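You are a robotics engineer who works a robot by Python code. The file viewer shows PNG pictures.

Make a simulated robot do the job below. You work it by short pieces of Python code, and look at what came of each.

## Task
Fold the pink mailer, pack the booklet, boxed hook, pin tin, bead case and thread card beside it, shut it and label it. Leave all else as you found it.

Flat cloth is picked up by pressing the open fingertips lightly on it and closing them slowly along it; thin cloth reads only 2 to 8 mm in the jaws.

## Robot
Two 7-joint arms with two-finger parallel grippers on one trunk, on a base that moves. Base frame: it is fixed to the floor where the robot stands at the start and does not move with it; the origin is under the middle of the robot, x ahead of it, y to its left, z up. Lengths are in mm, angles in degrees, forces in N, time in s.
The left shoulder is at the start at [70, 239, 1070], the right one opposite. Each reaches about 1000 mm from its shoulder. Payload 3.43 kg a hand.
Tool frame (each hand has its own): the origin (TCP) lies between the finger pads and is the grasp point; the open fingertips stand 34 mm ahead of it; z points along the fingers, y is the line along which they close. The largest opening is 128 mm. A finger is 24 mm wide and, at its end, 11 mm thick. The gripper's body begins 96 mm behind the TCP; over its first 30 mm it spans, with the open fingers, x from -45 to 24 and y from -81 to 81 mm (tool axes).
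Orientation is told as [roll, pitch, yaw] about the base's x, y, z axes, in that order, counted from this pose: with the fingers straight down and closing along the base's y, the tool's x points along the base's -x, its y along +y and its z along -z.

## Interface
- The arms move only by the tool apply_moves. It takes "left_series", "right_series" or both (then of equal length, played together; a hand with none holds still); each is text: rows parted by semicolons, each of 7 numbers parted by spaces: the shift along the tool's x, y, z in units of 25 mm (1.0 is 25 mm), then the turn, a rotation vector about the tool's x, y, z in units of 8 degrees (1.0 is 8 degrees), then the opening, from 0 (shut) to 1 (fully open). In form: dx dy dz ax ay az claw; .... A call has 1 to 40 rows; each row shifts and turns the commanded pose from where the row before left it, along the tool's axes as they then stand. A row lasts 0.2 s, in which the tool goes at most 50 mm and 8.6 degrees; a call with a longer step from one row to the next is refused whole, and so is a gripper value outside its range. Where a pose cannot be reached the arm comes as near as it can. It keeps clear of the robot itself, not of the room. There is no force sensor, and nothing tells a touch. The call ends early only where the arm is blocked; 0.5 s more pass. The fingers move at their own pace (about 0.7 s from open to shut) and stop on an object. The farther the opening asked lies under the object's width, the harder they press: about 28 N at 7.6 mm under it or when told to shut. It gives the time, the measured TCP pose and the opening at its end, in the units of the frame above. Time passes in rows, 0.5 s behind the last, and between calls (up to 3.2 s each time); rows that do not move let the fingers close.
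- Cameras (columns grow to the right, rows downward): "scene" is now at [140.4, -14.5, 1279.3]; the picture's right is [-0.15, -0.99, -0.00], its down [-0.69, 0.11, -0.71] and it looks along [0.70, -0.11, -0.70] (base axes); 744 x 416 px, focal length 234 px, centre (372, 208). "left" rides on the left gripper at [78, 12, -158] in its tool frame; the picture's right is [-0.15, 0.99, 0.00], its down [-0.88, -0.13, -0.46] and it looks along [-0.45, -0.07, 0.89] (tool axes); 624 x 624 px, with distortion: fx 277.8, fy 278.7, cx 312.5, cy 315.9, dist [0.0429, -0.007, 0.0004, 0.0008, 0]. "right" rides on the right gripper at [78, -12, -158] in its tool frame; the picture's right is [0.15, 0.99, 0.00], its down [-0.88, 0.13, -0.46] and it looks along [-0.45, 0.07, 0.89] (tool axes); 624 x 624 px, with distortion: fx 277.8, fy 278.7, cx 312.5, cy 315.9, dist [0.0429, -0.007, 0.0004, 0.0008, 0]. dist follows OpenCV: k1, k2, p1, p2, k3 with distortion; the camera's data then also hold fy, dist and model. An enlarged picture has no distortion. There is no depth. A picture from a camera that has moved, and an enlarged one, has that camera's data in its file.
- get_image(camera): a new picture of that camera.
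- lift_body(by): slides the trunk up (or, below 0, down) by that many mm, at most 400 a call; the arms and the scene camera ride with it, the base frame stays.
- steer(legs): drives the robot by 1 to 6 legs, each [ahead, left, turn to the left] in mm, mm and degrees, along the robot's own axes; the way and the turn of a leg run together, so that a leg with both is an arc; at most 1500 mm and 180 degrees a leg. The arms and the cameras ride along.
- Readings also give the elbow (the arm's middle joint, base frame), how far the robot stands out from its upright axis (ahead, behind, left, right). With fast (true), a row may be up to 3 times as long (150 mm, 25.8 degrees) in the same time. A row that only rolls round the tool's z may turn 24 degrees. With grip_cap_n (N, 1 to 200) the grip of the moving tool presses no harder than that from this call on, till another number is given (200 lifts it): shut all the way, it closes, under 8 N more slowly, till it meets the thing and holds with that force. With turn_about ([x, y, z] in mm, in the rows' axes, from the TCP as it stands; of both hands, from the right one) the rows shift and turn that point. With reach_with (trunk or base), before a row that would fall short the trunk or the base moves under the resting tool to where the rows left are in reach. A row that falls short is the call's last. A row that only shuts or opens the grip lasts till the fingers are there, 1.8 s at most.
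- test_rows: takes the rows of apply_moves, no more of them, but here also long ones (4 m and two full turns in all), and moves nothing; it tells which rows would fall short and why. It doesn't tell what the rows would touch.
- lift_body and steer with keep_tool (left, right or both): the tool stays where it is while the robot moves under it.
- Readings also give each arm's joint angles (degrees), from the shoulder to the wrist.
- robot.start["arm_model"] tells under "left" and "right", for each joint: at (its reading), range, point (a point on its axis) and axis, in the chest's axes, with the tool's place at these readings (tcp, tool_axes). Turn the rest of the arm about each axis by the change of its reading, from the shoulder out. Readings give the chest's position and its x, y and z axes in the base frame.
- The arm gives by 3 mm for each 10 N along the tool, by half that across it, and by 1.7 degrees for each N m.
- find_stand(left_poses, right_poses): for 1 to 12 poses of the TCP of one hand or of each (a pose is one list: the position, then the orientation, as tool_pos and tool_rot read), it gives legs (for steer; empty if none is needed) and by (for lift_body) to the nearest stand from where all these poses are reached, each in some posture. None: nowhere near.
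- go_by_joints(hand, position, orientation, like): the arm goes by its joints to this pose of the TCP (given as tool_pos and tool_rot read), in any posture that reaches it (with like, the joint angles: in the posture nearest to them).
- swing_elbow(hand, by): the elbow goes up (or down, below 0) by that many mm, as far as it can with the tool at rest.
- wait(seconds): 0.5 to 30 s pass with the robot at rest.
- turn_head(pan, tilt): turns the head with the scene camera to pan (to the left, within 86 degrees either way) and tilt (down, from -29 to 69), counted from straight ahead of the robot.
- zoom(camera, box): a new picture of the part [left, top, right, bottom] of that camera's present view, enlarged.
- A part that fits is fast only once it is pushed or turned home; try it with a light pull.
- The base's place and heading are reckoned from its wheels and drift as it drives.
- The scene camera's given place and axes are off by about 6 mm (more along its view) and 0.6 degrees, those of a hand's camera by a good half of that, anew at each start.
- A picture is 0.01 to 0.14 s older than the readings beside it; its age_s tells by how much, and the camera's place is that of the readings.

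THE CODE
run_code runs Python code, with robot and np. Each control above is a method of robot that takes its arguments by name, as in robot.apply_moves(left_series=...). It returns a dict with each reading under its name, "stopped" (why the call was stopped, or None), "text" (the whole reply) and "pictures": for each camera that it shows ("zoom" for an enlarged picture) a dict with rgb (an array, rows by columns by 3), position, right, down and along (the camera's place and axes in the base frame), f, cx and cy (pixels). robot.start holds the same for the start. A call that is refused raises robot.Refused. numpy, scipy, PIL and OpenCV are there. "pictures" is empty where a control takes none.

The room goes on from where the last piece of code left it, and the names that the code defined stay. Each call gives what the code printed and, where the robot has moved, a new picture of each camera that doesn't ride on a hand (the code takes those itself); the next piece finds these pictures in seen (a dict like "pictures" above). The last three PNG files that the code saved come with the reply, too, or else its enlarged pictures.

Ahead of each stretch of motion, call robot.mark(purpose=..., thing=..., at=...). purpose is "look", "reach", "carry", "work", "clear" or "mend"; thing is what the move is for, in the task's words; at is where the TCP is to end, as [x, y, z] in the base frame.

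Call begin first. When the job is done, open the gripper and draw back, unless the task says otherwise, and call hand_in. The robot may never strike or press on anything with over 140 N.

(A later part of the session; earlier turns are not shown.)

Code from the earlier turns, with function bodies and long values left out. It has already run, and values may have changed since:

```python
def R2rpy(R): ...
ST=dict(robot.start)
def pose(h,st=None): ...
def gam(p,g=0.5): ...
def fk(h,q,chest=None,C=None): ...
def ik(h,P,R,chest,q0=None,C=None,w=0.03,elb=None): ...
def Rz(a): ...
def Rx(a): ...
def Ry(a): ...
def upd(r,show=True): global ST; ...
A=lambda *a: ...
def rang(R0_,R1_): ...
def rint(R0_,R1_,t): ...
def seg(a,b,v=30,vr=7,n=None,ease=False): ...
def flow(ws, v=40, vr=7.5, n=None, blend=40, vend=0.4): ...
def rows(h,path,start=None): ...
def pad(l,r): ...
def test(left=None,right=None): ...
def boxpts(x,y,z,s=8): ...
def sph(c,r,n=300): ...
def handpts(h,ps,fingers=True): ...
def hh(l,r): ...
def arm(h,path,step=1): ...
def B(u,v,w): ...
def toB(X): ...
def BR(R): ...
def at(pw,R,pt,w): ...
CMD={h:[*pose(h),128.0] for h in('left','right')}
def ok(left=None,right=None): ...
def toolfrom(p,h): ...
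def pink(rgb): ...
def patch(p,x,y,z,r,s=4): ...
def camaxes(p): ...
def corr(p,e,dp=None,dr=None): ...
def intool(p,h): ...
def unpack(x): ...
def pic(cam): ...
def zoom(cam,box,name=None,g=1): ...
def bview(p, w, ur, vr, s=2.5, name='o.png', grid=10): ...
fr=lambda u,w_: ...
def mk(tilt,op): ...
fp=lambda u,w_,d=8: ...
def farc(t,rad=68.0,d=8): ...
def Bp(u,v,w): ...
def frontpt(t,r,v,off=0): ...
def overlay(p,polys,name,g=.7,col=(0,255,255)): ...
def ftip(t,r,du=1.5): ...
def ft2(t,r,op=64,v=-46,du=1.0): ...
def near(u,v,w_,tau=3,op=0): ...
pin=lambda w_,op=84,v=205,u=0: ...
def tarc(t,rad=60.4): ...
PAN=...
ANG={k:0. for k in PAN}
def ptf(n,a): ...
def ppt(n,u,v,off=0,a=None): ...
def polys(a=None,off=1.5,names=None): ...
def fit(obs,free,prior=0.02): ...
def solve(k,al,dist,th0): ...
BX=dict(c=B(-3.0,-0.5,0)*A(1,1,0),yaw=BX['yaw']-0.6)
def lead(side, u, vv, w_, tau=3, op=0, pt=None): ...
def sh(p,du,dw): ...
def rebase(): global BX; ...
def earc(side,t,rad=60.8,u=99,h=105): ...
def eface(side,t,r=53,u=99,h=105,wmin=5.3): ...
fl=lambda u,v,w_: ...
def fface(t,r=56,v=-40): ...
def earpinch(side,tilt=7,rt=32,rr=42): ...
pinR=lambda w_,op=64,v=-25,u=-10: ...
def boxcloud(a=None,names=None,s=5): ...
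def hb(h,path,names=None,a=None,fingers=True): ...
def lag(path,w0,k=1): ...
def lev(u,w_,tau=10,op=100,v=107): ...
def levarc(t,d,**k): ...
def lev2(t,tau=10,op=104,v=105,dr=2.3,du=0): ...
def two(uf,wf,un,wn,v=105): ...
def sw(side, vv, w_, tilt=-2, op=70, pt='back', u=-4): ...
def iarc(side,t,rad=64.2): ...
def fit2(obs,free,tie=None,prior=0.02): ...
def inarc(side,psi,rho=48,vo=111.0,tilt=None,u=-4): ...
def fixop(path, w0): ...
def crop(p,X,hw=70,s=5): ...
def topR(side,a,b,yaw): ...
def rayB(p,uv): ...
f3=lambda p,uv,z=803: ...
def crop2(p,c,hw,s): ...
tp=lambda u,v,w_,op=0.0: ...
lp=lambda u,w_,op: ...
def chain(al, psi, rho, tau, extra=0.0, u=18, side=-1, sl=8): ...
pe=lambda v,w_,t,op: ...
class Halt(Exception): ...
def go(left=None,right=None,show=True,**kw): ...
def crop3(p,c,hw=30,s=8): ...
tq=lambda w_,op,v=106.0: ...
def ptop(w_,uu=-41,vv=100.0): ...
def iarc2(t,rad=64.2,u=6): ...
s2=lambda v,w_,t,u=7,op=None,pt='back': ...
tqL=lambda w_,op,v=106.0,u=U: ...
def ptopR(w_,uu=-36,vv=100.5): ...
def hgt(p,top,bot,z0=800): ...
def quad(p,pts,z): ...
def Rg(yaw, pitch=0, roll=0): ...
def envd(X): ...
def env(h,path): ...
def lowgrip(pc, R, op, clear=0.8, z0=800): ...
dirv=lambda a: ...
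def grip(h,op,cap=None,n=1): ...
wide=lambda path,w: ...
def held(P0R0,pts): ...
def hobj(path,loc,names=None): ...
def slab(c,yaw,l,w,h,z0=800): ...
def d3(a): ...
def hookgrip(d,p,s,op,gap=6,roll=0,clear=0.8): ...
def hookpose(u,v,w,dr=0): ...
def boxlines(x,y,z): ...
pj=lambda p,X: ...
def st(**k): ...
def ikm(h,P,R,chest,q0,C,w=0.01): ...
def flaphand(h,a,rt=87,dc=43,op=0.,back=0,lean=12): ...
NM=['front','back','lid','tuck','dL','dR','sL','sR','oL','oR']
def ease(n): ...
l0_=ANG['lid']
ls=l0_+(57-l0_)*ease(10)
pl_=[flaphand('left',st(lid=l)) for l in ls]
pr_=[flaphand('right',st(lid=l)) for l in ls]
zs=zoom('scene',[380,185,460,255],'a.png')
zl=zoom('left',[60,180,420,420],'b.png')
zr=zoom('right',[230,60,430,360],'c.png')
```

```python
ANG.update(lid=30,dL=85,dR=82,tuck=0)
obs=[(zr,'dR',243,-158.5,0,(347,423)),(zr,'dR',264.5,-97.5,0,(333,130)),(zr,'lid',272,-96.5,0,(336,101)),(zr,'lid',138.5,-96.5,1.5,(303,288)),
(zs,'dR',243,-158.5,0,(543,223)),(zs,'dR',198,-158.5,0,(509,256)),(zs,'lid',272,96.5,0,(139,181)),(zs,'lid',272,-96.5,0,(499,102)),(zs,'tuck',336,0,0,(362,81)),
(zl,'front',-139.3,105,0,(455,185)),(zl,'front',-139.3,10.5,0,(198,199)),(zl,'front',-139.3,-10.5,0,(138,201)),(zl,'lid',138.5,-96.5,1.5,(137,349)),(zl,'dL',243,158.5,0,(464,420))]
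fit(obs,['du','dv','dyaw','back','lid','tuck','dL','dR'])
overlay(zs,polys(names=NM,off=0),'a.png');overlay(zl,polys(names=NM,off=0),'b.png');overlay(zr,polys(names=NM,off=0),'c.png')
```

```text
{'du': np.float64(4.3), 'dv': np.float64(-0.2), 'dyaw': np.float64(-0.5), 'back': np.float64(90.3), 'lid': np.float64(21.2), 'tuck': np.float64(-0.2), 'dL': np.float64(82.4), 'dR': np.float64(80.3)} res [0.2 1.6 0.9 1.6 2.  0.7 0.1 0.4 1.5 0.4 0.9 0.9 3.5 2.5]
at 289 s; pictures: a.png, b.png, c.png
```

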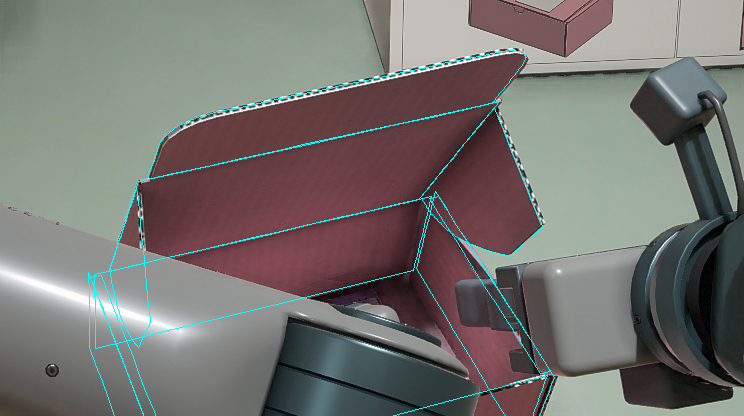

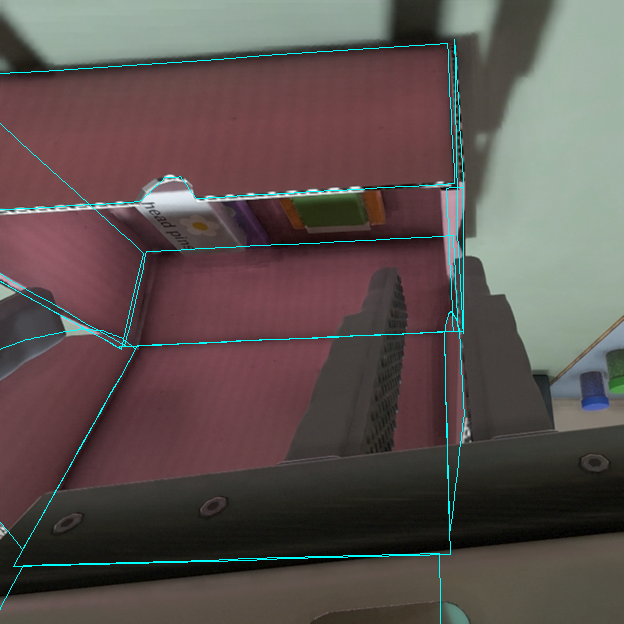

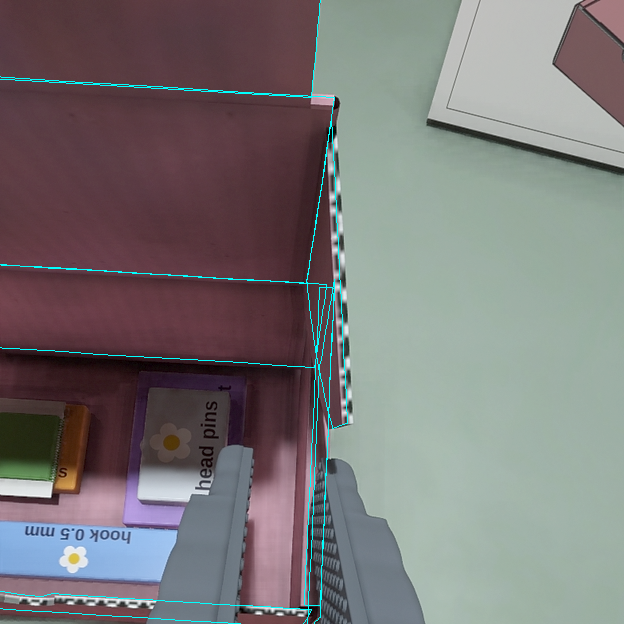

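```python
rebase()
def lidst(th,a,**k):
    s=st(**k);s['lid']=180-s['back']-th;s['tuck']=a
    if th<62: s['dL']=s['dR']=87
    return s
def forkR(lam): return Rg(BX['yaw']-90,0,-lam)
def fork(th,a,lam,d=42,w=62,gap=0,v=25):
    s=lidst(th,a);R=forkR(lam);n=90-th+a;al=n-90-lam
    if al>=0: return at(ppt('tuck',271.5+d,v,-1.5-gap,s),R,(0,-w/2,34),w)
    dc=d+6-5*np.radians(max(al,-90));g=max(0,(64.5-dc)*np.tan(np.radians(lam-n))) if lam>n else 0
    return at(ppt('tuck',271.5+dc,v,-6.5-gap-g,s),R,(0,-w/2-6,29),w)
def stop(gap=0,v=10,w=100,z=60,lean=8):
    s=st();R=Rg(BX['yaw']-180,lean,0)
    return at(ppt('back',68.7+z-1.5,v,-1.5-gap,s),R,(-11,0,34),w)
th0=180-ANG['back']-ANG['lid'];print(th0)
PH1=[(th0,0,32),(62,4,30),(54,9,26),(46,14,20),(38,20,12),(31,25,6),(28,30,4)]
PH2=[(27,38,5),(26,48,9),(26,58,12),(26,68,15),(27,78,16),(30,88,17),(32,98,17),(32,108,17)]
PH3=[(27,108,17),(23,107,17)]
def f2gap(p,s):
    X=p[0]+p[1]@A(0,p[2]/2,34);R_,t_=ptf('lid',s);q=R_.T@(toB(X)-t_);return q[0]-138.5,-q[2]-1.5
q=np.array(ST['left_joint angles']);ch=A(ST['chest position']);C=A(ST['chest axes']).T
for th,a,lam in PH1+PH2+PH3:
    p=fork(th,a,lam);s=lidst(th,a);q,e,el,m=ikm('left',p[0],p[1],ch,q,C)
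    print(th,a,lam,'E',toB(p[0]+p[1]@A(0,-31,34)).round()[[0,2]],'tip',toB(ppt('tuck',336,0,0,s)).round()[[0,2]],'f2',np.round(f2gap(p,s)),'front',hb('left',[p],['front'],s)[0],'hh',hh([p],[stop()])[0],round(e,1),round(m.min()))
print(toB(stop()[0]),env('right',[stop()]),hb('right',[stop(6)],['lid','tuck'],lidst(55,8)))
```

```text
{'c': array([ 654.7, -142. ,    0. ]), 'yaw': np.float64(7.028537051087831)}
68.44391447922874
68.44391447922874 0 32 E [ 14. 249.] tip [ -4. 255.] f2 [196.  74.] front 186.0 hh 1.0 0.0 14
62 4 30 E [-10. 238.] tip [-28. 243.] f2 [186.  69.] front 167.0 hh 11.0 0.0 13
54 9 26 E [-36. 220.] tip [-55. 225.] f2 [171.  63.] front 145.0 hh 33.0 0.0 13
46 14 20 E [-58. 198.] tip [-79. 201.] f2 [153.  52.] front 122.0 hh 47.0 0.0 13
38 20 12 E [-76. 171.] tip [-98. 173.] f2 [135.  36.] front 99.0 hh 46.0 0.0 14
31 25 6 E [-87. 147.] tip [-110.  147.] f2 [123.  21.] front 78.0 hh 45.0 0.0 14
28 30 4 E [-91. 134.] tip [-114.  131.] f2 [118.  12.] front 66.0 hh 46.0 0.0 14
27 38 5 E [-92. 125.] tip [-114.  119.] f2 [114.   7.] front 58.0 hh 51.0 0.0 14
26 48 9 E [-91. 115.] tip [-111.  105.] f2 [111.   4.] front 49.0 hh 63.0 0.0 14
26 58 12 E [-88. 109.] tip [-106.   95.] f2 [108.   2.] front 42.0 hh 68.0 0.0 14
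26 68 15 E [-83. 103.] tip [-99.  86.] f2 [103.   1.] front 34.0 hh 72.0 0.0 13
27 78 16 E [-78. 100.] tip [-91.  82.] f2 [98.  0.] front 30.0 hh 68.0 0.0 13
30 88 17 E [-70. 103.] tip [-81.  83.] f2 [94.  2.] front 30.0 hh 64.0 0.0 14
32 98 17 E [-63. 104.] tip [-71.  83.] f2 [88.  3.] front 29.0 hh 57.0 0.0 14
32 108 17 E [-56. 101.] tip [-60.  79.] f2 [81.  5.] front 26.0 hh 50.0 0.0 14
27 108 17 E [-58.  90.] tip [-60.  68.] f2 [77.  1.] front 15.0 hh 51.0 0.0 14
23 107 17 E [-60.  82.] tip [-61.  59.] f2 [75. -2.] front 7.0 hh 51.0 0.0 14
[85.5 10.  92.1] {'rwall': 499, 'bwall': 229, 'table': 56, 'board': 999, 'disp': 213, 'label': 200} [8.]
at 289 s; pictures: none, as the robot has not moved
```

```python
l0,r0=CMD['left'],CMD['right']
tipsat=lambda u,v,w,R,op: at(B(u,v,w),R,(0,0,34),op)
f_pre=fork(th0,0,32,gap=7);f_side=fork(th0,0,32,gap=20,v=125)
wl=[l0,[l0[0]-l0[1][:,2]*28+A(0,4,0),l0[1],22],tipsat(-30,175,195,rint(l0[1],f_pre[1],0.5),45),f_side,f_pre]
pa=flow(wl,v=42,vr=8.2,blend=35,vend=0.5)
S0=stop(gap=8)
wr=[r0,[r0[0]-r0[1][:,2]*25+A(0,-4,0),r0[1],22],tipsat(-20,-185,125,Rg(-176,-25),45),tipsat(105,-185,95,Rg(-173,4),90),[S0[0]+d3(97)*-140+d3(7)*14+A(0,0,6),S0[1],100]]
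pb=flow(wr,v=40,vr=8,blend=45,n=len(pa))
pa=fixop(pa,22);pb=fixop(pb,22)
for p in pa[-4:]:p[2]=62.
pb[-1][2]=100.
print(len(pa),len(pb),hb('left',pa),hb('right',pb),hh(pa,pb),env('right',pb),[round(p[2]) for p in pa],[round(p[2]) for p in pb],sep='\n')
ok(pa,pb);arm('left',pa,3);arm('right',pb,3)
```

```text
17
17
[14. 15.  7.  9. 19. 33. 47. 54. 54. 45. 34. 26. 27. 22. 15. 11.  8.]
[10. 14.  8.  4. 20. 28. 29. 14. 12. 10. 11. 29. 31. 26. 23. 23. 22.]
[ 30.  47.  76. 102. 130. 156. 179. 194. 198. 205. 216. 224. 218. 193. 145.  97.  72.]
{'rwall': 293, 'bwall': 190, 'table': 62, 'board': 108, 'disp': 274, 'label': 276}
[22, 22, 28, 32, 36, 39, 43, 46, 46, 52, 52, 57, 57, 62, 62, 62, 62]
[22, 22, 27, 32, 38, 43, 49, 56, 62, 69, 75, 82, 88, 92, 96, 96, 100]
test: every row is in reach
   0 [584. -54. 931.] [78, -5, -105, 108, 40, -102, 127] 0.0 [ 549.  242. 1175.]
   3 [581. -19. 974.] [86, 0, -105, 116, 47, -100, 110] 0.0 [ 562.  274. 1234.]
   6 [ 584.   19. 1015.] [94, 5, -106, 122, 54, -95, 89] 0.0 [ 565.  313. 1297.]
   9 [ 621.   11. 1053.] [101, 6, -105, 116, 62, -88, 60] 0.0 [ 559.  318. 1346.]
   12 [ 667.   -8. 1091.] [105, 4, -104, 105, 70, -83, 27] 0.0 [ 553.  305. 1379.]
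   15 [ 680.  -94. 1098.] [104, -7, -103, 89, 73, -83, 16] 0.0 [ 545.  220. 1373.]
   16 [ 680. -114. 1097.] [104, -10, -103, 86, 74, -83, 16] 0.0 [ 541.  201. 1369.]
   0 [ 616. -243.  923.] [53, 67, -78, 131, -152, 62, 73] 0.0 [ 295. -553. 1161.]
   3 [ 622. -284.  945.] [59, 70, -77, 128, -136, 63, 62] 0.0 [ 287. -564. 1191.]
   6 [ 659. -322.  951.] [65, 67, -76, 114, -118, 70, 46] 0.0 [ 318. -552. 1199.]
   9 [ 718. -320.  942.] [71, 55, -76, 94, -107, 80, 33] 0.0 [ 393. -504. 1191.]
   12 [ 773. -309.  928.] [74, 41, -78, 69, -101, 89, 20] 0.0 [ 467. -428. 1187.]
   15 [ 778. -265.  902.] [74, 34, -79, 61, -100, 92, 19] 0.0 [ 495. -382. 1174.]
   16 [ 777. -258.  898.] [73, 33, -79, 61, -100, 92, 20] 0.0 [ 497. -377. 1172.]
at 289 s; pictures: scene
```

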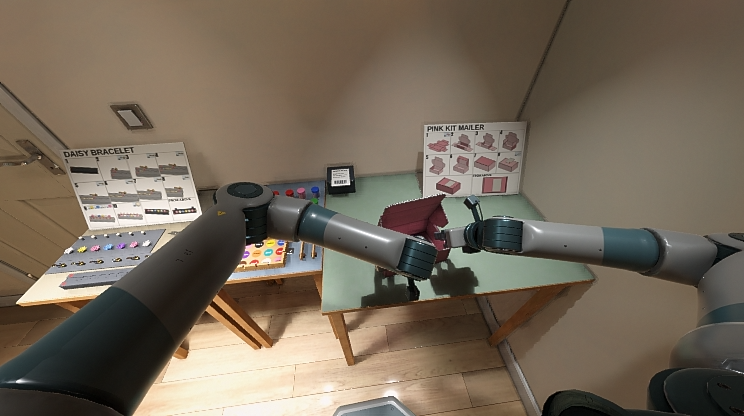

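```python
wl=[l0,[l0[0]-l0[1][:,2]*40+A(0,3,-6),l0[1],22],tipsat(-45,175,190,rint(l0[1],f_pre[1],0.45),40),f_side,f_pre]
pa=flow(wl,v=42,vr=8.2,blend=35,vend=0.5)
wr=[r0,[r0[0]-r0[1][:,2]*36+A(0,-3,-6),r0[1],22],tipsat(-35,-190,118,Rg(-177,-30),36),tipsat(108,-195,92,Rg(-173,4),80),[S0[0]+d3(97)*-140+d3(7)*14+A(0,0,6),S0[1],100]]
pb=flow(wr,v=40,vr=8,blend=45,n=len(pa));pa=flow(wl,v=42,vr=8.2,blend=35,vend=0.5,n=len(pb))
pa=fixop(pa,22);pb=fixop(pb,22)
for p in pa[-4:]:p[2]=62.
pb[-2][2]=pb[-1][2]=100.
c1,c2,c4=hb('left',pa),hb('right',pb),hh(pa,pb)
print(len(pa),len(pb),c1,c2,c4,env('right',pb),sep='\n')
robot.mark(purpose='reach',thing='pink mailer tuck flap',at=[float(x) for x in f_pre[0]])
if c1[:-2].min()>=11 and c2[1:].min()>=11 and c4.min()>=25 and ok(pa,pb):
    go(pa,pb)
    zs=zoom('scene',[350,170,462,286],'a.png');zl=zoom('left',[130,150,490,450],'b.png');zr=zoom('right',[0,100,400,450],'c.png')
```

```text
17
17
[17. 21. 15. 18. 29. 43. 56. 58. 55. 44. 33. 25. 25. 22. 15. 11.  8.]
[11. 18. 16. 15. 30. 39. 42. 25. 18. 18. 18. 32. 39. 30. 23. 23. 22.]
[ 28.  43.  76. 107. 139. 169. 190. 196. 200. 209. 221. 231. 226. 201. 150.  99.  72.]
{'rwall': 286, 'bwall': 190, 'table': 62, 'board': 107, 'disp': 274, 'label': 276}
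test: every row is in reach
t 293.0 stopped None
  left [677.6, -111.4, 1098.4] [32.1, -0.1, -82.9] w 62.0 elb [533.8, 203.4, 1390.0] q [107, -10, -105, 88, 76, -81, 18]
  right [776.2, -255.3, 898.4] [0.2, -7.9, -173.2] w 100.1 elb [493.6, -383.4, 1178.7] q [74, 34, -82, 63, -98, 91, 22]
  chest [71.8, 66.5, 1274.9] out [834.0, 299.0, 307.0, 530.0] base [68.1, 68.3, -0.2]
   left meas-cmd [-2.8  2.2  1.7] [-0.1 -0.1  0.1]
   right meas-cmd [-1.   2.6  0.2] [-0.2 -0.1 -0.2]
at 293 s; pictures: scene, a.png, b.png, c.png
```

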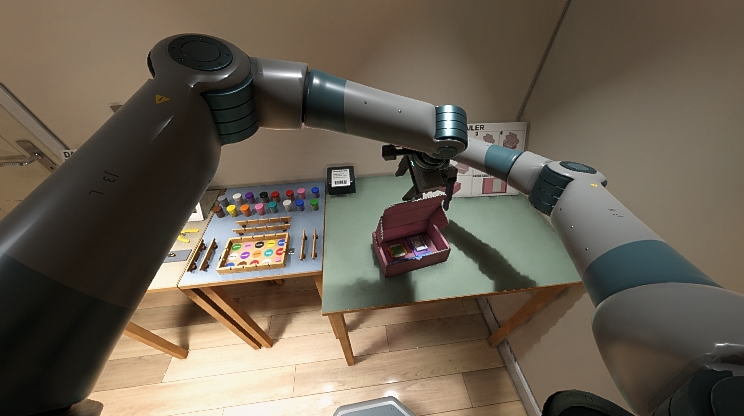

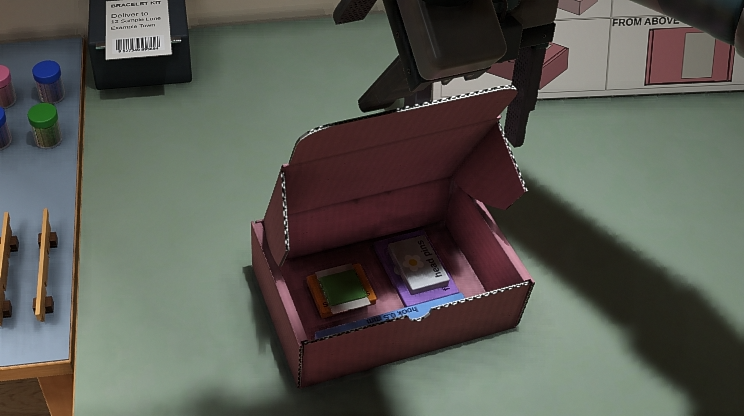

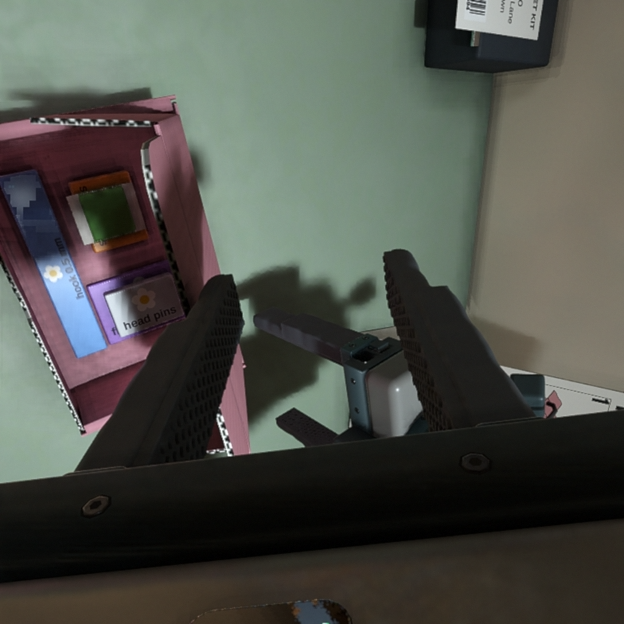

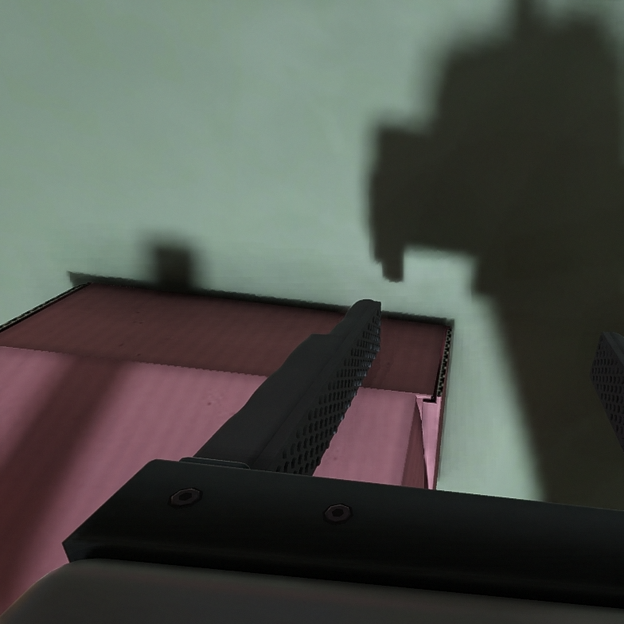

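```python
overlay(zs,polys(names=NM,off=0),'a.png');overlay(zl,polys(names=NM,off=0),'b.png');overlay(zr,polys(names=NM,off=-1.5),'c.png')
```

```text
at 293 s; pictures: a.png, b.png, c.png
```

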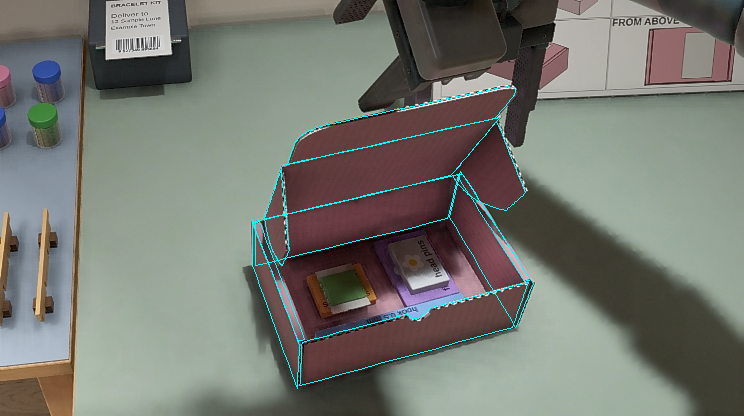

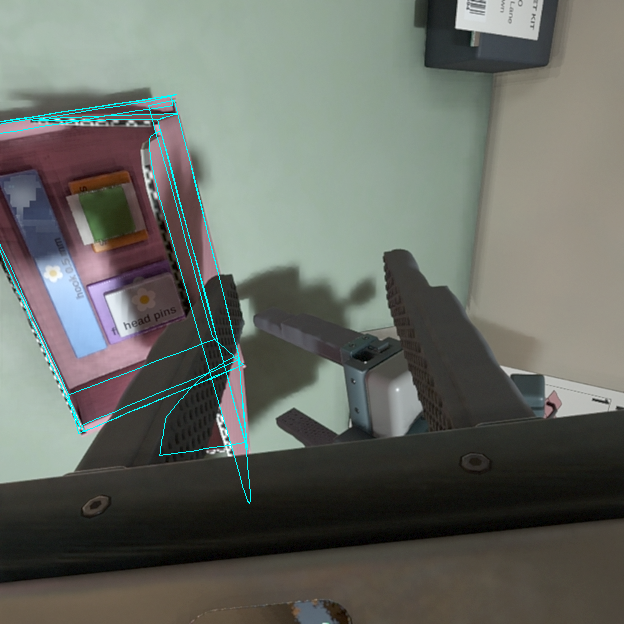

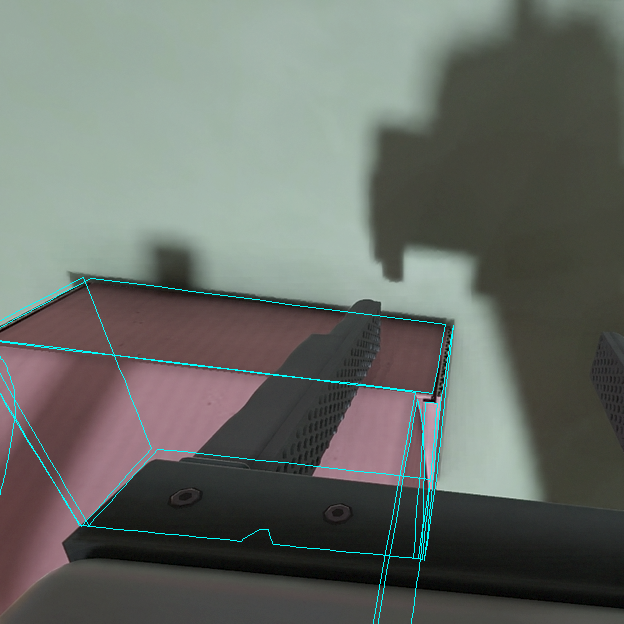

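```python
ws=[CMD['left'],fork(th0,0,32,d=39),fork(62,4,30,d=39),fork(54,9,26,d=39),fork(49,12,22,d=39)]
pa=flow(ws,v=16,vr=4,blend=6)
print(len(pa),hh(pa,None))
robot.mark(purpose='work',thing='pink mailer lid and tuck flap',at=[float(x) for x in fork(23,107,17)[0]])
if ok(left=pa):
    go(left=pa)
    zs=zoom('scene',[350,180,462,286],'a.png');zl=zoom('left',[130,150,490,450],'b.png');zr=zoom('right',[0,100,400,450],'c.png')
```

```text
7 [72. 72. 75. 79. 81. 84. 86.]
test: every row is in reach
t 294.8 stopped None
  left [619.5, -122.3, 1050.1] [22.1, -0.2, -82.9] w 61.2 elb [543.0, 200.6, 1358.4] q [103, -11, -104, 91, 81, -81, 21]
  right [776.2, -255.6, 898.4] [0.1, -7.9, -173.2] w 100.1 elb [493.6, -383.4, 1178.7] q [74, 34, -82, 63, -98, 91, 22]
  chest [71.6, 66.4, 1274.6] out [834.0, 299.0, 307.0, 531.0] base [68.1, 68.2, -0.2]
   left meas-cmd [-0.8 -1.3  2.3] [-0.2 -0.1  0.1]
   right meas-cmd [-1.   2.3  0.2] [-0.1 -0.1 -0.2]
at 295 s; pictures: scene, a.png, b.png, c.png
```

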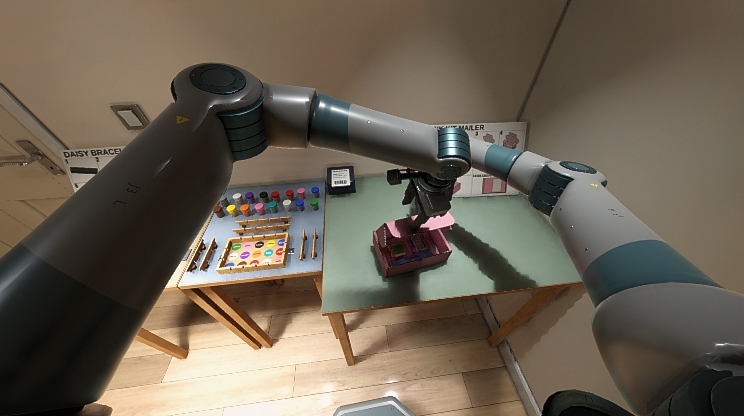

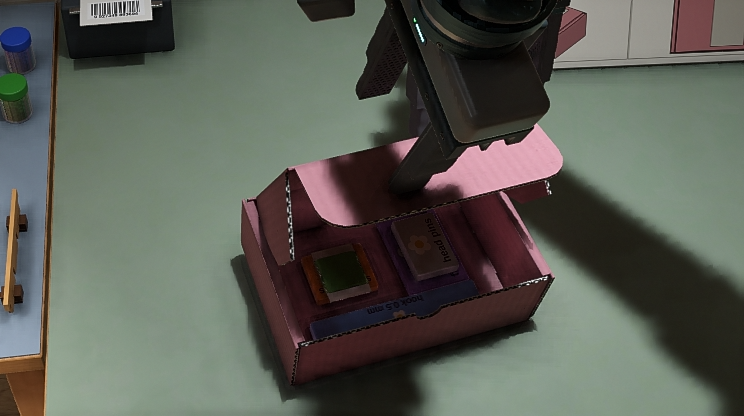

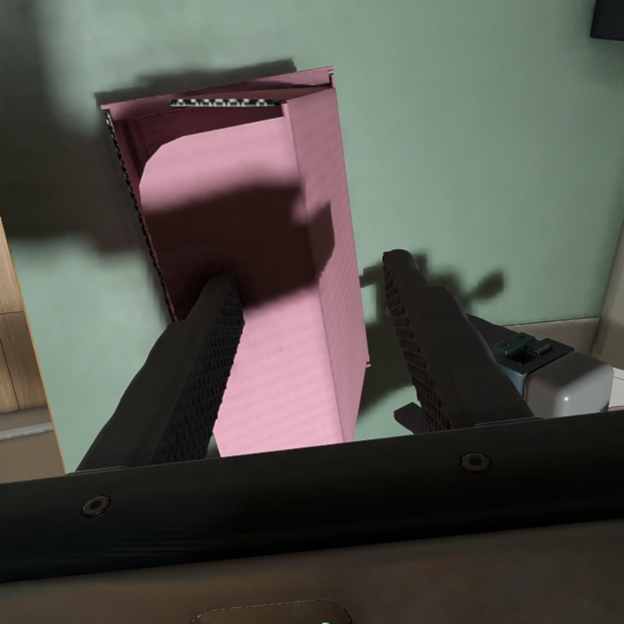

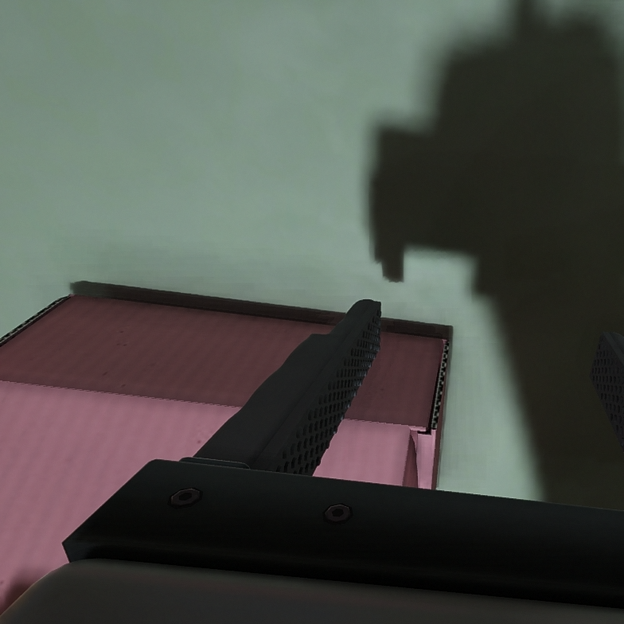

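```python
def ptf(n,a):
    par,hg,_=PAN[n]
    if par is None:
        Rt=Ry(-a.get('tilt',0));p0=A(-70,0,0);t=p0+Rt@(A(0,0,1.5)-p0)
        return Rz(a['dyaw'])@Rt,A(a['du'],a['dv'],0)+Rz(a['dyaw'])@t
    Rp,tp_=ptf(par,a);k,c_,sg=hg
    Rj=Ry(sg*a[n]) if k=='u' else Rx(sg*a[n]);p0=A(c_,0,0) if k=='u' else A(0,c_,0)
    return Rp@Rj,Rp@(p0-Rj@p0)+tp_
ANG.update(tilt=3,lid=30,tuck=30)
print(toB(ppt('base',70,0,0)))
obs=[(zl,'front',-139.3,105,0,(108,111)),(zl,'lid',272,96.5,-1.5,(288,103)),(zl,'lid',138.5,96.5,-1.5,(332,86)),(zl,'dL',243,158.5,0,(172,103)),(zl,'tuck',314,92,-1.5,(172,141)),
(zr,'lid',138.5,-96.5,-1.5,(410,427)),(zr,'back',68.7,-105,-1.5,(443,338)),(zr,'back',68.7,105,-1.5,(72,296)),
(zs,'front',-139.3,105,0,(301,345)),(zs,'front',-139.3,-105,0,(552,277)),(zs,'front',-68.7,105,-1.5,(293,384)),(zs,'lid',272,96.5,-1.5,(286,169)),(zs,'dL',243,158.5,0,(293,260)),(zs,'dR',243,-158.5,0,(549,194)),(zs,'tuck',336,70,-1.5,(350,225)),(zs,'tuck',271.5,-92,-1.5,(536,125))]
fit(obs,['du','dv','dyaw','tilt','back','lid','tuck','dL','dR'])
overlay(zs,polys(names=NM,off=-1.5),'a.png');overlay(zl,polys(names=NM,off=-1.5),'b.png');overlay(zr,polys(names=NM,off=-1.5),'c.png')
```

```text
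[69.7  0.   8.8]
{'du': np.float64(-0.9), 'dv': np.float64(-0.2), 'dyaw': np.float64(0.4), 'tilt': np.float64(6.4), 'back': np.float64(90.9), 'lid': np.float64(25.0), 'tuck': np.float64(53.5), 'dL': np.float64(83.3), 'dR': np.float64(83.7)} res [ 0.9  0.1  3.1  1.3  5.3  0.9  0.7  2.1  0.8  2.7  2.3  1.4  1.8  2.7  5.6 10.8]
at 295 s; pictures: a.png, b.png, c.png
```

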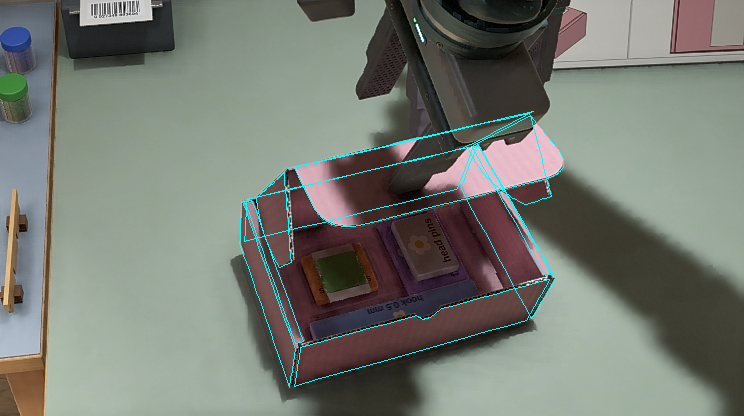

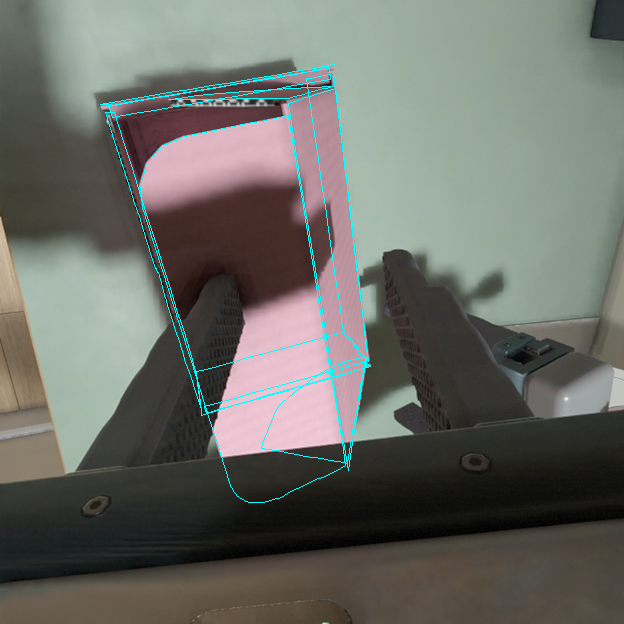

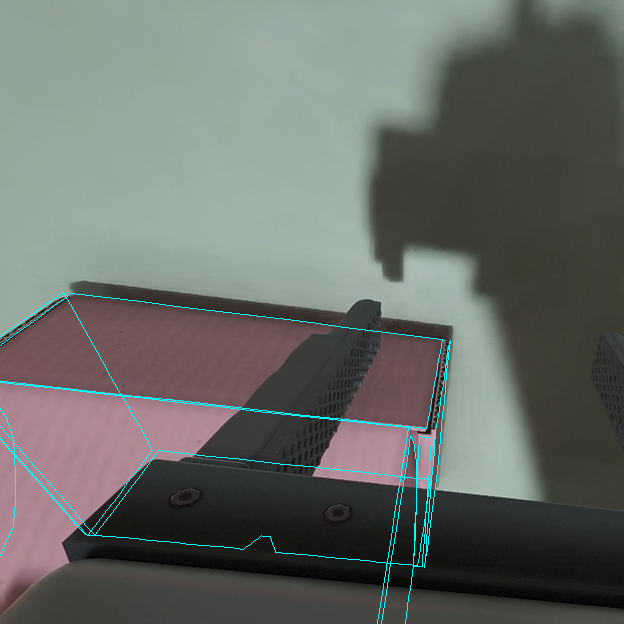

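```python
def ontuck(s,P=None,R=None,w=62):
    if P is None: P,R=pose('left')
    R_,t_=ptf('tuck',s);o=[]
    for pt in((0,-w/2,34),(0,-w/2-6,29)):
        q=R_.T@(toB(P+R@A(pt))-t_);o.append((round(q[0]-271.5,1),round(-q[2]-1.5,1)))
    return o
print('pad edge, corner centre (d, gap):',ontuck(st()))
tipped=dict(ANG);BXt=dict(BX)
ANG['tilt']=0;rebase()
P,R=pose('left');print('now E',toB(P+R@A(0,-31,34)).round())
for th,a,lam in[(64,54,22),(62,56,21),(60,60,20),(55,68,18),(48,78,17),(41,88,17),(35,98,17),(32,108,17),(27,108,17),(23,107,17)]:
    p=fork(th,a,lam,d=38);s=lidst(th,a)
    print(th,a,lam,'E',toB(p[0]+p[1]@A(0,-31,34)).round()[[0,2]],'tip',toB(ppt('tuck',336,0,0,s)).round()[[0,2]],'f2',np.round(f2gap(p,s)),'front',hb('left',[p],['front'],s)[0],'hh',hh([p],[stop(4)])[0],'stop-lid',hb('right',[stop(4)],['lid','tuck'],s)[0])
```

```text
pad edge, corner centre (d, gap): [(np.float64(35.8), np.float64(4.2)), (np.float64(43.4), np.float64(6.0))]
{'c': array([ 653.9, -142.3,    0. ]), 'yaw': np.float64(7.386293036972662)}
now E [-47.  24. 207.]
64 54 22 E [-28. 203.] tip [-54. 202.] f2 [156.  32.] front 130.0 hh 23.0 stop-lid 6.0
62 56 21 E [-33. 198.] tip [-59. 195.] f2 [151.  31.] front 124.0 hh 27.0 stop-lid 6.0
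60 60 20 E [-37. 190.] tip [-63. 186.] f2 [145.  28.] front 116.0 hh 29.0 stop-lid 6.0
55 68 18 E [-46. 174.] tip [-72. 166.] f2 [131.  23.] front 99.0 hh 35.0 stop-lid 6.0
48 78 17 E [-55. 152.] tip [-77. 138.] f2 [116.  18.] front 77.0 hh 43.0 stop-lid 6.0
41 88 17 E [-60. 132.] tip [-77. 111.] f2 [103.  13.] front 57.0 hh 53.0 stop-lid 6.0
35 98 17 E [-60. 114.] tip [-71.  90.] f2 [91. 10.] front 39.0 hh 57.0 stop-lid 6.0
32 108 17 E [-56. 105.] tip [-61.  79.] f2 [82.  9.] front 30.0 hh 53.0 stop-lid 6.0
27 108 17 E [-58.  94.] tip [-61.  68.] f2 [78.  5.] front 19.0 hh 55.0 stop-lid 6.0
23 107 17 E [-60.  86.] tip [-62.  59.] f2 [76.  2.] front 11.0 hh 55.0 stop-lid 6.0
at 295 s; pictures: none, as the robot has not moved
```

```python
off=A(0.8,1.3,-2.0)
def fk_(th,a,lam,d=36,**k):
    p=fork(th,a,lam,d=d,**k);p[0]=p[0]+off;return p
pa=seg(CMD['left'],fk_(60,59,20),n=7,ease=True)
S1=stop(gap=4);S1[0]=S1[0]+A(1,-1,0)
pb=flow([CMD['right'],[S1[0]+d3(97.4)*-25+d3(7.4)*9+A(0,0,2),S1[1],100],S1],v=32,blend=15,n=7)
c2,c4=hb('right',pb,a=lidst(62,56)),hh(pa,pb);print(len(pb),c2,c4)
if c4.min()>=20 and ok(pa,pb):
    go(pa,pb)
    zs=zoom('scene',[350,180,462,286],'a.png');zl=zoom('left',[130,150,490,450],'b.png');zr=zoom('right',[110,150,510,450],'c.png')
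```

```text
7 [23. 21. 19. 14. 14.  9.  6.] [78. 62. 49. 44. 39. 32. 27.]
test: every row is in reach
t 296.8 stopped None
  left [632.7, -117.8, 1034.8] [20.0, -0.2, -82.4] w 61.2 elb [544.3, 203.0, 1343.8] q [100, -10, -104, 88, 81, -80, 18]
  right [740.4, -120.5, 892.7] [0.0, -8.0, -172.6] w 100.1 elb [514.4, -335.4, 1164.6] q [73, 27, -83, 74, -100, 91, 39]
  chest [71.7, 66.9, 1274.6] out [797.0, 299.0, 307.0, 486.0] base [68.1, 68.2, -0.2]
   left meas-cmd [-1.1  0.7  3.2] [-0.2 -0.   0.2]
   right meas-cmd [-1.3  1.4  0.5] [0. 0. 0.]
at 297 s; pictures: scene, a.png, b.png, c.png
```

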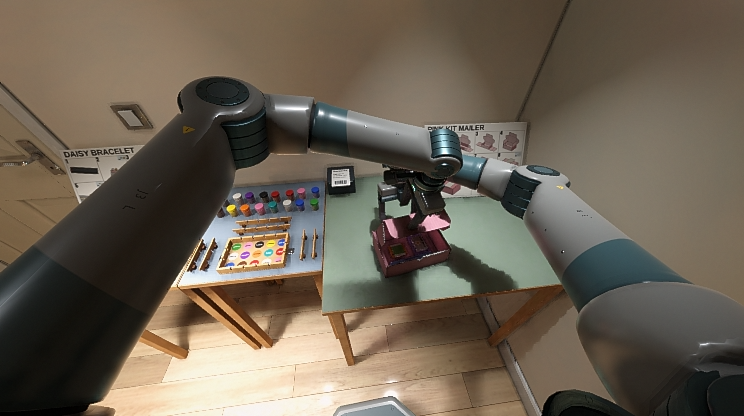

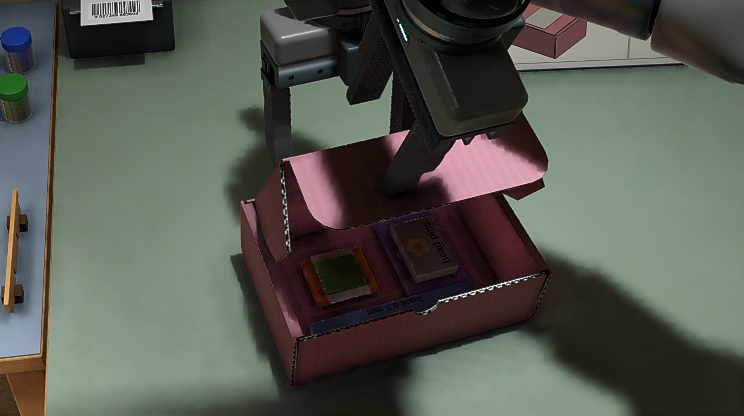

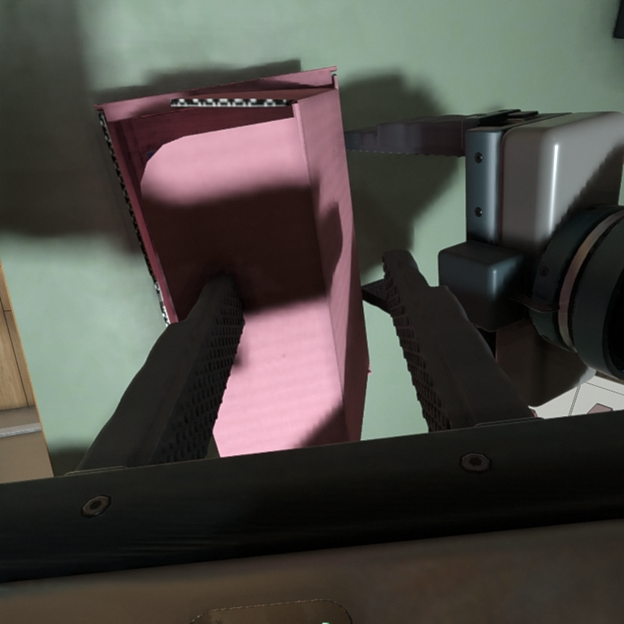

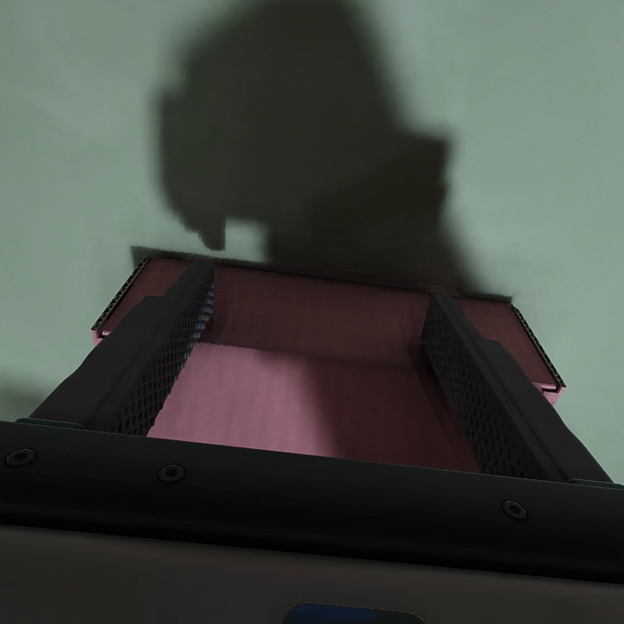

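```python
ANG.update(tilt=1,lid=26,tuck=65)
obs=[(zl,'front',-139.3,105,0,(101,112)),(zl,'lid',272,96.5,-1.5,(299,103)),(zl,'lid',138.5,96.5,-1.5,(335,87)),(zl,'dL',243,158.5,0,(172,103)),(zl,'tuck',314,92,-1.5,(176,140)),
(zr,'back',138.5,105,-1.5,(93,329)),(zr,'back',138.5,-105,-1.5,(562,388)),(zr,'back',68.7,-105,-1.5,(511,304)),(zr,'back',68.7,105,-1.5,(149,258)),
(zs,'front',-139.3,105,0,(298,339)),(zs,'front',-139.3,-105,0,(549,272)),(zs,'front',-68.7,105,-1.5,(293,384)),(zs,'lid',272,96.5,-1.5,(280,161)),(zs,'dL',243,158.5,0,(288,254)),(zs,'dR',243,-158.5,0,(544,186)),(zs,'tuck',336,70,-1.5,(343,229))]
fit(obs,['du','dv','dyaw','tilt','back','lid','tuck','dL','dR'])
overlay(zs,polys(names=NM,off=-1.5),'a.png');overlay(zl,polys(names=NM,off=-1.5),'b.png');overlay(zr,polys(names=NM,off=-1.5),'c.png')
print(ontuck(st()))
P,R=pose('right');R_,t_=ptf('back',st());print('stop gaps',[round(-(R_.T@(toB(P+R@A(-11,y,34))-t_))[2]-1.5,1) for y in(-55,55)])
```

```text
{'du': np.float64(1.7), 'dv': np.float64(0.7), 'dyaw': np.float64(0.3), 'tilt': np.float64(4.2), 'back': np.float64(89.1), 'lid': np.float64(26.7), 'tuck': np.float64(70.2), 'dL': np.float64(83.8), 'dR': np.float64(82.3)} res [0.9 1.8 4.9 1.3 3.8 2.3 0.8 1.4 1.4 1.7 2.7 1.5 2.1 1.6 1.4 4.8]
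[(np.float64(35.0), np.float64(0.4)), (np.float64(41.8), np.float64(4.3))]
stop gaps [np.float64(4.7), np.float64(4.1)]
at 297 s; pictures: a.png, b.png, c.png
```

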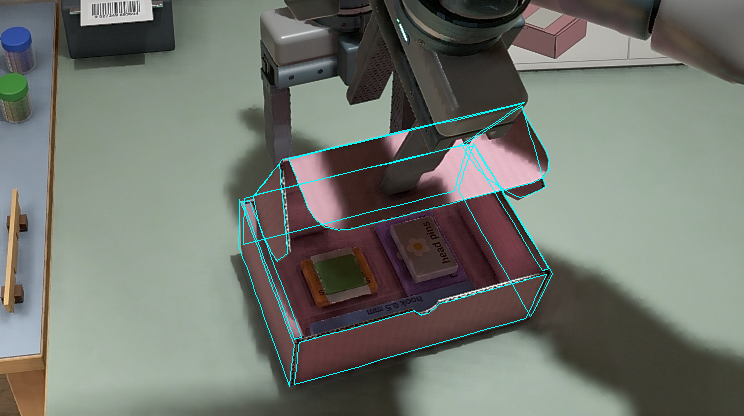

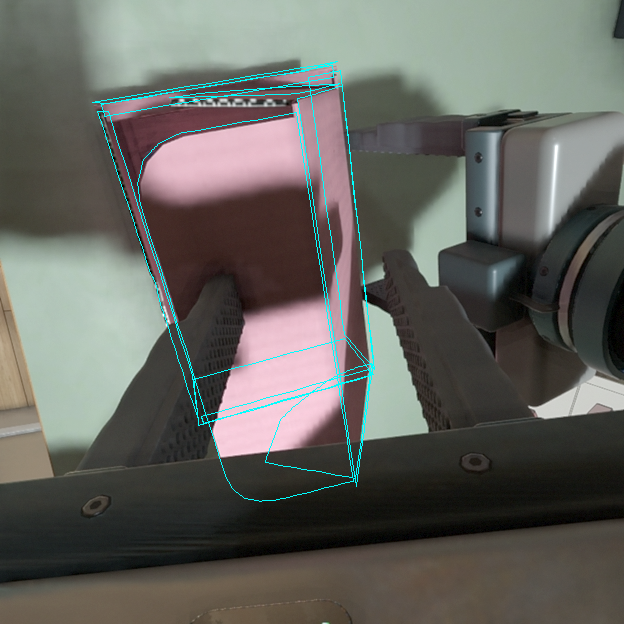

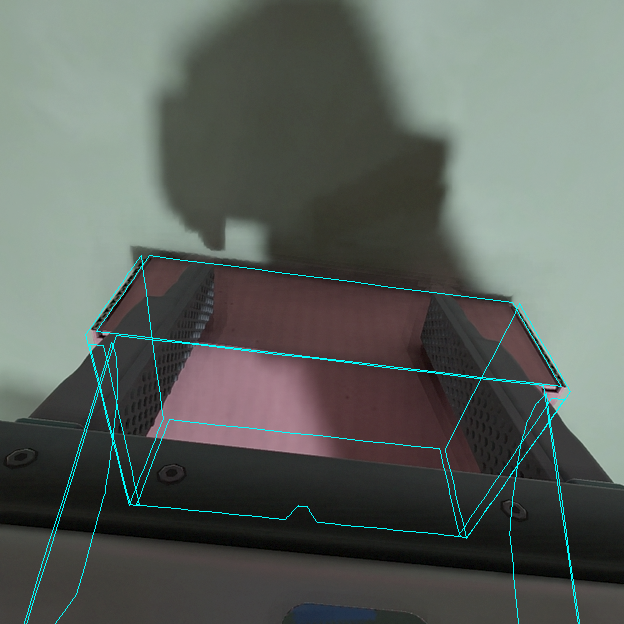

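```python
z1=zoom('scene',[366,222,396,252],'a.png');z2=zoom('left',[205,180,335,240],'b.png');z3=zoom('scene',[425,215,455,250],'c.png')
for nm,s_ in(('dL',1),('dR',-1)):
    R_,t_=ptf('base',st())
    print(nm,[(R_.T@(toB(ppt(nm,u,v,-1.5))-t_)+A(0,0,1.5)).round(1).tolist() for u,v in PAN[nm][2][:8]])
```

```text
dL [[68.7, 98.0, 74.1], [57.7, 99.2, 70.4], [43.5, 100.6, 70.2], [29.7, 101.8, 73.6], [16.4, 102.8, 80.5], [1.4, 103.8, 88.8], [-11.4, 104.6, 98.2], [-31.0, 104.6, 138.7]]
dR [[68.7, -98.0, 74.1], [57.8, -99.5, 70.5], [43.6, -101.3, 70.3], [29.9, -102.7, 73.6], [16.6, -103.9, 80.6], [1.6, -105.3, 88.9], [-11.2, -106.3, 98.3], [-30.7, -106.3, 138.8]]
at 297 s; pictures: a.png, b.png, c.png
```

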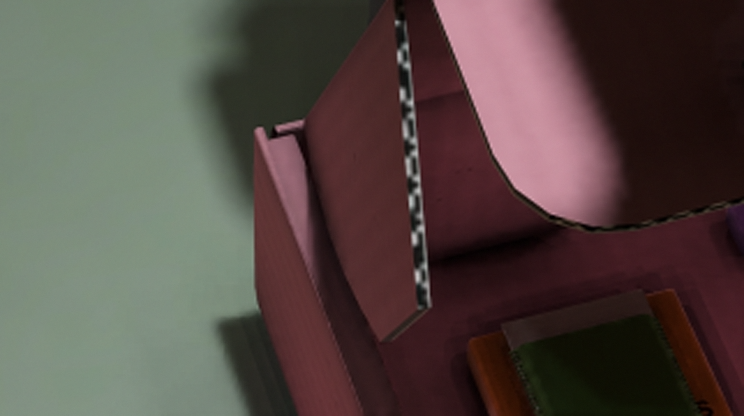

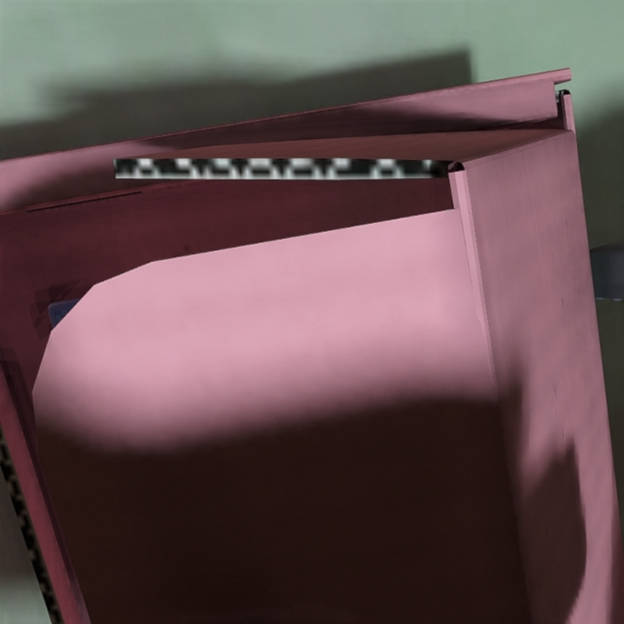

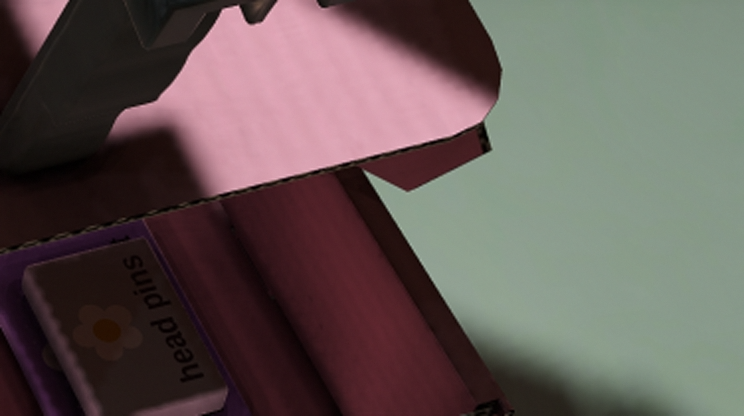

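```python
ANG['tilt']=0;rebase();ANG['back']=89.7
off=A(0.8,0,-2.5)
ws=[CMD['left'],fk_(61,78,18,d=35),fk_(58,92,17,d=35)]
for p in ws: print(toB(p[0]+p[1]@A(0,-31,34)).round())
pa=flow(ws,v=10,vr=4,blend=6)
c4=hh(pa,None);print(len(pa),c4)
if c4.min()>=12 and ok(left=pa):
    go(left=pa)
    zs=zoom('scene',[350,180,462,286],'a.png');zl=zoom('left',[130,150,490,450],'b.png');zr=zoom('right',[110,150,510,450],'c.png')
```

```text
{'c': array([ 655.4, -141.4,    0. ]), 'yaw': np.float64(7.6988463712203)}
[-36.  26. 189.]
[-29.  25. 176.]
[-30.  25. 163.]
5 [25. 20. 17. 17. 17.]
test: every row is in reach
t 298.2 stopped None
  left [640.1, -116.7, 1007.7] [16.8, -0.1, -82.5] w 61.6 elb [551.2, 201.7, 1320.4] q [97, -10, -105, 85, 82, -78, 14]
  right [740.5, -120.5, 892.9] [0.0, -8.0, -172.6] w 100.1 elb [514.4, -335.4, 1164.6] q [73, 27, -83, 74, -100, 91, 39]
  chest [71.5, 67.0, 1274.6] out [798.0, 299.0, 307.0, 485.0] base [68.1, 68.2, -0.2]
   left meas-cmd [-1.3  1.4  2.9] [-0.1  0.2 -0.2]
   right meas-cmd [-1.2  1.4  0.7] [0. 0. 0.]
at 298 s; pictures: scene, a.png, b.png, c.png
```

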